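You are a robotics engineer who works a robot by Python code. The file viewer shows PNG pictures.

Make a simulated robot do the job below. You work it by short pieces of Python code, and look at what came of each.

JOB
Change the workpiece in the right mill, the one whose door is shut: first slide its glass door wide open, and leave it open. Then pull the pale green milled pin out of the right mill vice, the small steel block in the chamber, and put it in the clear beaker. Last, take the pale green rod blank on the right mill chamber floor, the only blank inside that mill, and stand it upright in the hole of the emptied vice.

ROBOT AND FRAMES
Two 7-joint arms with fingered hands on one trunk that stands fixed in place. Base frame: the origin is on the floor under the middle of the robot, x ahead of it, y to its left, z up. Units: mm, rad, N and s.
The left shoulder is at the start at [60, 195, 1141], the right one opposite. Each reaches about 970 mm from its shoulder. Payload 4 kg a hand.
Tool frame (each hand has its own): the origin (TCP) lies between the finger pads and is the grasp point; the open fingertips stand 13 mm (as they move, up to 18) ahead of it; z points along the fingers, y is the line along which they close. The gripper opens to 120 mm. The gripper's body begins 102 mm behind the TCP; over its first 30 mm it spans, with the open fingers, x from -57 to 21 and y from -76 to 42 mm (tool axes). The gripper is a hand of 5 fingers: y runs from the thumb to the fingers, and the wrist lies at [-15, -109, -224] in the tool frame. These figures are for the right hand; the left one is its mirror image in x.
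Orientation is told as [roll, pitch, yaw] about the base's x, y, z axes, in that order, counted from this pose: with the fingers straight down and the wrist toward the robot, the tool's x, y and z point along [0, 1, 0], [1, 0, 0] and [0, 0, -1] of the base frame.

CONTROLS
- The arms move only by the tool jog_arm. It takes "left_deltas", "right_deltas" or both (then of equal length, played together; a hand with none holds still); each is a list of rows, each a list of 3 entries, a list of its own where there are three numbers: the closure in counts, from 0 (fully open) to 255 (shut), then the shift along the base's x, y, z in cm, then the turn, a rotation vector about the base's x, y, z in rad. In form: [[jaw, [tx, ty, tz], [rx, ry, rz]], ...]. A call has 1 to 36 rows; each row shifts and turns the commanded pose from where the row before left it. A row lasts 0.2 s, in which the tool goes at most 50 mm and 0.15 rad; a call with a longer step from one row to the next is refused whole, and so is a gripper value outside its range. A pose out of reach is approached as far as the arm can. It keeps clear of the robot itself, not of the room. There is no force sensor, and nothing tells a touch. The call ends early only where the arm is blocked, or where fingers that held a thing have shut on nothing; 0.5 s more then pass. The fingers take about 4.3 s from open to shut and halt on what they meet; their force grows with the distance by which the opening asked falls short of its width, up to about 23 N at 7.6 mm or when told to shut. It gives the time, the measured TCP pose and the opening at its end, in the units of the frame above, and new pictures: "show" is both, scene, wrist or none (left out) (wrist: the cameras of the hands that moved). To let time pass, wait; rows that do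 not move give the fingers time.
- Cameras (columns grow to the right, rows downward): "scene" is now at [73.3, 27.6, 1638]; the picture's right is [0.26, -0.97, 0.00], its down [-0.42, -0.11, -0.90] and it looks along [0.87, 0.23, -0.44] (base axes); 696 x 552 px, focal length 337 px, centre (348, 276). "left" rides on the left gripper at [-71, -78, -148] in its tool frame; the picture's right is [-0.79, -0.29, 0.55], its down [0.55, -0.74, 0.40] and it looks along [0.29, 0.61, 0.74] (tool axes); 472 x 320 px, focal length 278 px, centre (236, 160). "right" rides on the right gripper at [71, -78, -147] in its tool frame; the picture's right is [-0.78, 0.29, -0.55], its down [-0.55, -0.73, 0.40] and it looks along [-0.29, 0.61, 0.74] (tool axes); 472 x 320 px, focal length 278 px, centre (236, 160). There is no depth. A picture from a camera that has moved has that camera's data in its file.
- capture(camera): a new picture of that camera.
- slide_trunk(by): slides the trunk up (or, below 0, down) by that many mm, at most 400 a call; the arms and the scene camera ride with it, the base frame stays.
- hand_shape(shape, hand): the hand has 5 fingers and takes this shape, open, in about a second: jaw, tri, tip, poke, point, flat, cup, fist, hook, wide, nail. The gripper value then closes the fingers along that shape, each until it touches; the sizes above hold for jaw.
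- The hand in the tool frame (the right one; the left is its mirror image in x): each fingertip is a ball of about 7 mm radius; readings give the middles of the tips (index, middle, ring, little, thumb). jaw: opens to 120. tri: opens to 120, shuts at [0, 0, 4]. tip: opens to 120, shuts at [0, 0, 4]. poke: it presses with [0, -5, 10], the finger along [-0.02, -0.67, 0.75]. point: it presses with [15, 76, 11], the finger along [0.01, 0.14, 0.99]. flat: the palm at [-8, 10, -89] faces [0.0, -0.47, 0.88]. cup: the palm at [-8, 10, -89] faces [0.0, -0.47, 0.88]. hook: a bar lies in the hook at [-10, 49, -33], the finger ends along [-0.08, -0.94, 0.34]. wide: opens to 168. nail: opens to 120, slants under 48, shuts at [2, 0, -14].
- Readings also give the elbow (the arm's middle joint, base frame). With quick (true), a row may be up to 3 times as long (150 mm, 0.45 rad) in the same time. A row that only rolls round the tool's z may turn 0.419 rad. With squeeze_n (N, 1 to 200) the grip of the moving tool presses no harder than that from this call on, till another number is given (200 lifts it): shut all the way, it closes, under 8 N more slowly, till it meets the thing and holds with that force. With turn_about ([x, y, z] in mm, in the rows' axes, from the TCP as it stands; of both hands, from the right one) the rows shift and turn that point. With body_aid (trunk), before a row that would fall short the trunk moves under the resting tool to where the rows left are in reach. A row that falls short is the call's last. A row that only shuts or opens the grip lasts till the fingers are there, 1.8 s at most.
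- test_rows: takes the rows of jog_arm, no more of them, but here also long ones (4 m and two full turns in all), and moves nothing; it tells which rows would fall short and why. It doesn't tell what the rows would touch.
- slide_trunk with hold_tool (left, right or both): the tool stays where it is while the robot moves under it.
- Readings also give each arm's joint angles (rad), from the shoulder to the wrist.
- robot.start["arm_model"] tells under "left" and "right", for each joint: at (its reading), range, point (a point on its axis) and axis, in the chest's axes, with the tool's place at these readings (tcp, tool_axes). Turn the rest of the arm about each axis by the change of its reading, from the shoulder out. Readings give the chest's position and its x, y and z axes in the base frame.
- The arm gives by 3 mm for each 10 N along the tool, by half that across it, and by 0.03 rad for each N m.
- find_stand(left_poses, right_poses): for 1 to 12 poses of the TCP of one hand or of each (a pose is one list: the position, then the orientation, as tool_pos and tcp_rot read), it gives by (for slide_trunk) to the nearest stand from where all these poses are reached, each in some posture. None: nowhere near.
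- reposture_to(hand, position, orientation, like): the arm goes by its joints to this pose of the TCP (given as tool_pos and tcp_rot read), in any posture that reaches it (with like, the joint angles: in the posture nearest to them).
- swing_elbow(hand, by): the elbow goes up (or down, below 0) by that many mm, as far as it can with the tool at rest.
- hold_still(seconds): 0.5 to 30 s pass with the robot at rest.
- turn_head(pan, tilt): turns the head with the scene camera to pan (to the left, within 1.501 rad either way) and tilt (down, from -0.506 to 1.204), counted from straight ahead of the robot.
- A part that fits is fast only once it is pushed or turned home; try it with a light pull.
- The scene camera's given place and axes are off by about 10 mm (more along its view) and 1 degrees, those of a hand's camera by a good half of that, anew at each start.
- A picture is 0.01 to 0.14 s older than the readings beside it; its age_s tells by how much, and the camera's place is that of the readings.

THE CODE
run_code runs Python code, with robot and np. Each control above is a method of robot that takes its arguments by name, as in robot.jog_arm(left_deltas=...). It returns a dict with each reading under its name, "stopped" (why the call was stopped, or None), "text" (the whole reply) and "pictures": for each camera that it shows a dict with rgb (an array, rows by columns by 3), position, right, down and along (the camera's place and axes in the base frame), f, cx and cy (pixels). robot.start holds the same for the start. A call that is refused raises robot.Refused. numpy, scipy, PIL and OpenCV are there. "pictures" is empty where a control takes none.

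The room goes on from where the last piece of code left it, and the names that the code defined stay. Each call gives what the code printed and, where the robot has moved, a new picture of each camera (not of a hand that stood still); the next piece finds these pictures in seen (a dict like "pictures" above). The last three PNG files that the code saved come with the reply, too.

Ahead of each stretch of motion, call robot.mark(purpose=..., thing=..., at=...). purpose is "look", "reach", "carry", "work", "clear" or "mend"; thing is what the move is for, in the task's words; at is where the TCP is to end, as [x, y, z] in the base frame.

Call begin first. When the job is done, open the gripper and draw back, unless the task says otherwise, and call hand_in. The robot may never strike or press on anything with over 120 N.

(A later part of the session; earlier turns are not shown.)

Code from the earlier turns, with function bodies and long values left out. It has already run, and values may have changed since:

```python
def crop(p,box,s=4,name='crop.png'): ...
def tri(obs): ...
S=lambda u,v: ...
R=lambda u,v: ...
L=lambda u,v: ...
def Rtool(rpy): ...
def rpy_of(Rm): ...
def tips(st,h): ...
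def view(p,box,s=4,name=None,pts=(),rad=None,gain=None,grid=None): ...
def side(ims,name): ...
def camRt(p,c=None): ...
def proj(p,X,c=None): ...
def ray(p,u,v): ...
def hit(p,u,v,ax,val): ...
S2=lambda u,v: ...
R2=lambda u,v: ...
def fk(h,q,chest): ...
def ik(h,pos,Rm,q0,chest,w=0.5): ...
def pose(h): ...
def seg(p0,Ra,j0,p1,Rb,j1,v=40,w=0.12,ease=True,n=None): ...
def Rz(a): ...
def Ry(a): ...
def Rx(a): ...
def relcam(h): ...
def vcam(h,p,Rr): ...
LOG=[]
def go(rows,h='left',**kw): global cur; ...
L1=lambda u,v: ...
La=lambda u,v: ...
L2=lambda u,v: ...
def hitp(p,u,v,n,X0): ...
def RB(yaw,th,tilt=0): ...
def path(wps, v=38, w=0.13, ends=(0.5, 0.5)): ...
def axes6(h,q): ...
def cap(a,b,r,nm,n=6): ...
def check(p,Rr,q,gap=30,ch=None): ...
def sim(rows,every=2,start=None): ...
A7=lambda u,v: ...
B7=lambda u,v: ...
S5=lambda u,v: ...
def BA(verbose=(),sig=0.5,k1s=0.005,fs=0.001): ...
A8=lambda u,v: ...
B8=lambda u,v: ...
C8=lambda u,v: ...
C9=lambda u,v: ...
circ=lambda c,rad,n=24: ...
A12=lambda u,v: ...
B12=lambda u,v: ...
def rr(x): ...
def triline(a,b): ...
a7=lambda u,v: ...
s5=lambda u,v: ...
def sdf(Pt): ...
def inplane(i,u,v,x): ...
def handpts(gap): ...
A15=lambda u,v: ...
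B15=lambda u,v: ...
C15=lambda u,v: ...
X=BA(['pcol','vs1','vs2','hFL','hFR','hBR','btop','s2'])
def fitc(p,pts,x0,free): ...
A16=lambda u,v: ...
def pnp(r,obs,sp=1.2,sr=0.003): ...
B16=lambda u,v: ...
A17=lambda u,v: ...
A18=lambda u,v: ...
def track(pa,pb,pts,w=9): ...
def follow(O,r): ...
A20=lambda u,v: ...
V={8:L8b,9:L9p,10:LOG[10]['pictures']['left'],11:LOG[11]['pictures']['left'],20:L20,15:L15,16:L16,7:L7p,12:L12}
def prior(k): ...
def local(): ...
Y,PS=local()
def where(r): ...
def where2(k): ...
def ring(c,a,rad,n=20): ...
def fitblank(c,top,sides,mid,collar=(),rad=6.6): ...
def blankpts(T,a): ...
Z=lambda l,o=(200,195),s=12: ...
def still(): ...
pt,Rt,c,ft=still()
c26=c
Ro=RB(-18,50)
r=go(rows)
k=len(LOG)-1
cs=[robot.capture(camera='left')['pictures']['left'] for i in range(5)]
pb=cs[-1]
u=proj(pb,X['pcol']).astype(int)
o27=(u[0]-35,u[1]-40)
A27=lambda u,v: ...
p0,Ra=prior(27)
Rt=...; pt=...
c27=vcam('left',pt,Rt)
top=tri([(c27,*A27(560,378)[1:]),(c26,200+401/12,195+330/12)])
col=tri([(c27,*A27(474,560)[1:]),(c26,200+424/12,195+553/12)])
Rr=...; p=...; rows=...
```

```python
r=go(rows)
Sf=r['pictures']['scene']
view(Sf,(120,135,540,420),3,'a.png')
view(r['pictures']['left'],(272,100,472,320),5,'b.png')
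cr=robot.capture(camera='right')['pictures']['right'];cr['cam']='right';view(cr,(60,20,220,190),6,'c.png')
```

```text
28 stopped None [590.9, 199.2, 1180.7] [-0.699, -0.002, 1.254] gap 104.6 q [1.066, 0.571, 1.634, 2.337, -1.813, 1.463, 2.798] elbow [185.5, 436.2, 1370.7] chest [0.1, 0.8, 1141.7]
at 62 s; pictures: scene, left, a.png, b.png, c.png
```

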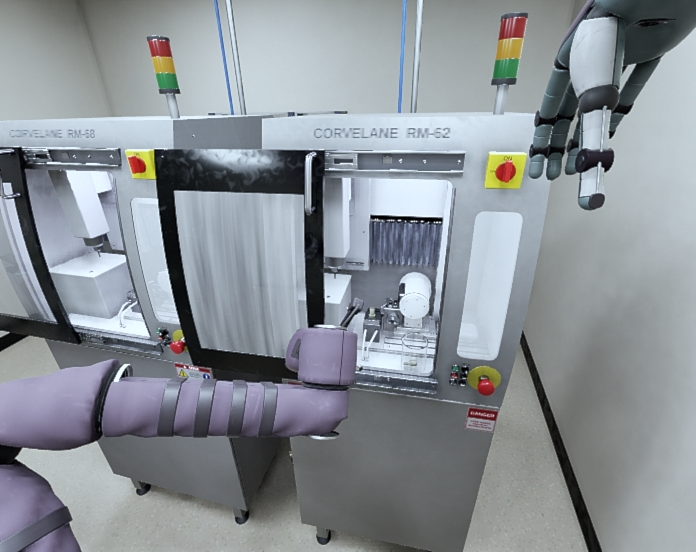

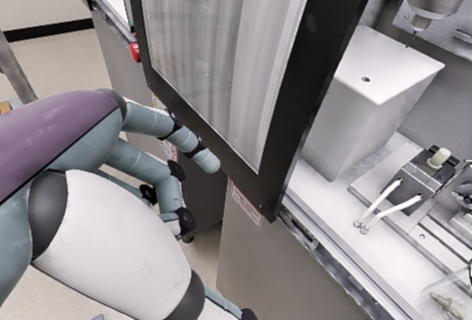

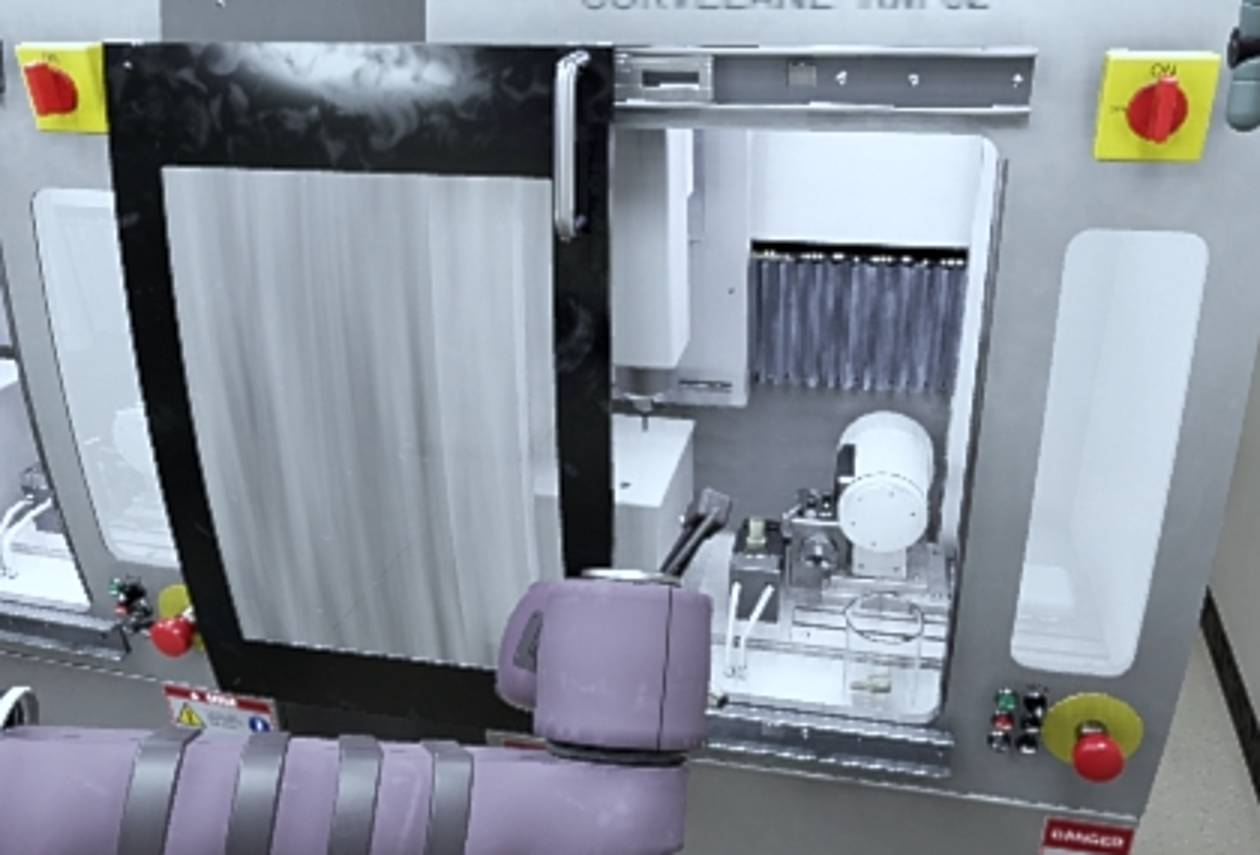

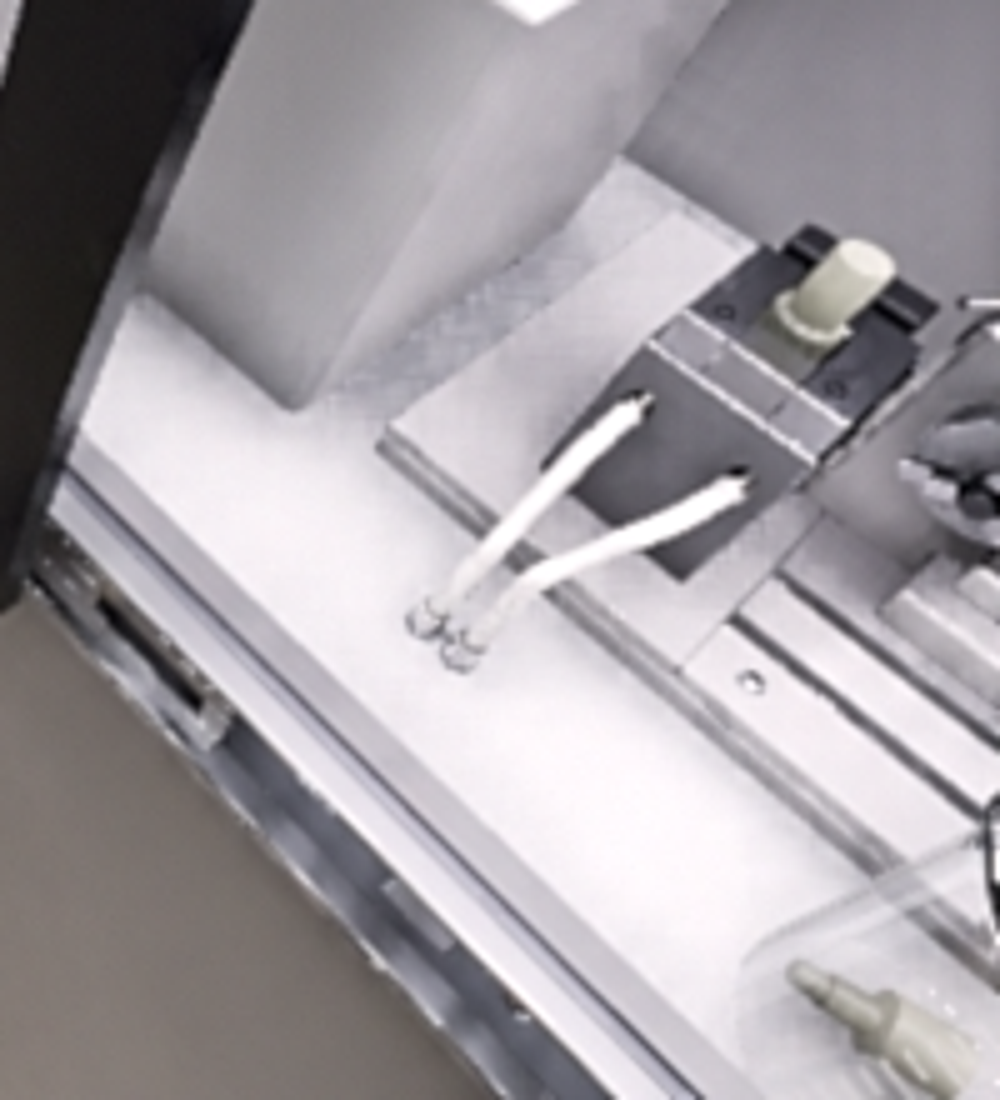

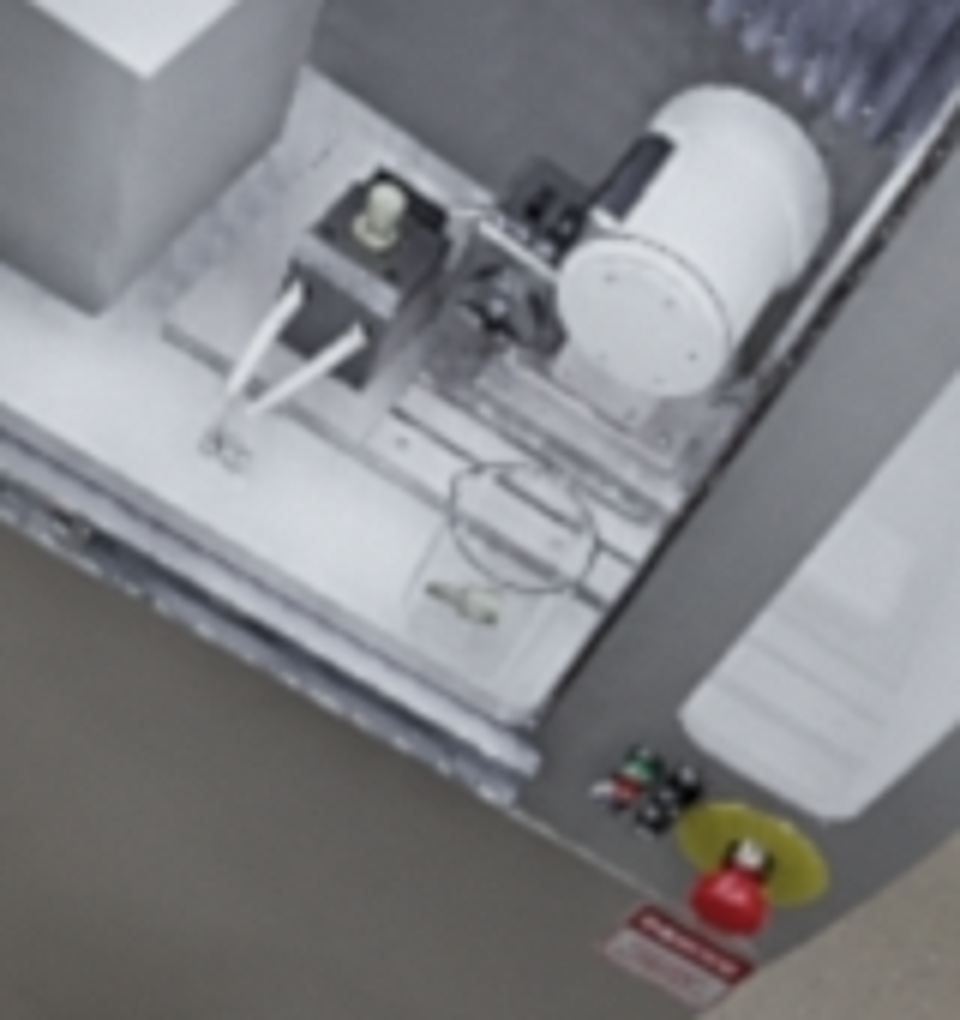

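Request:
hand_in()

```text
Handed in.
```

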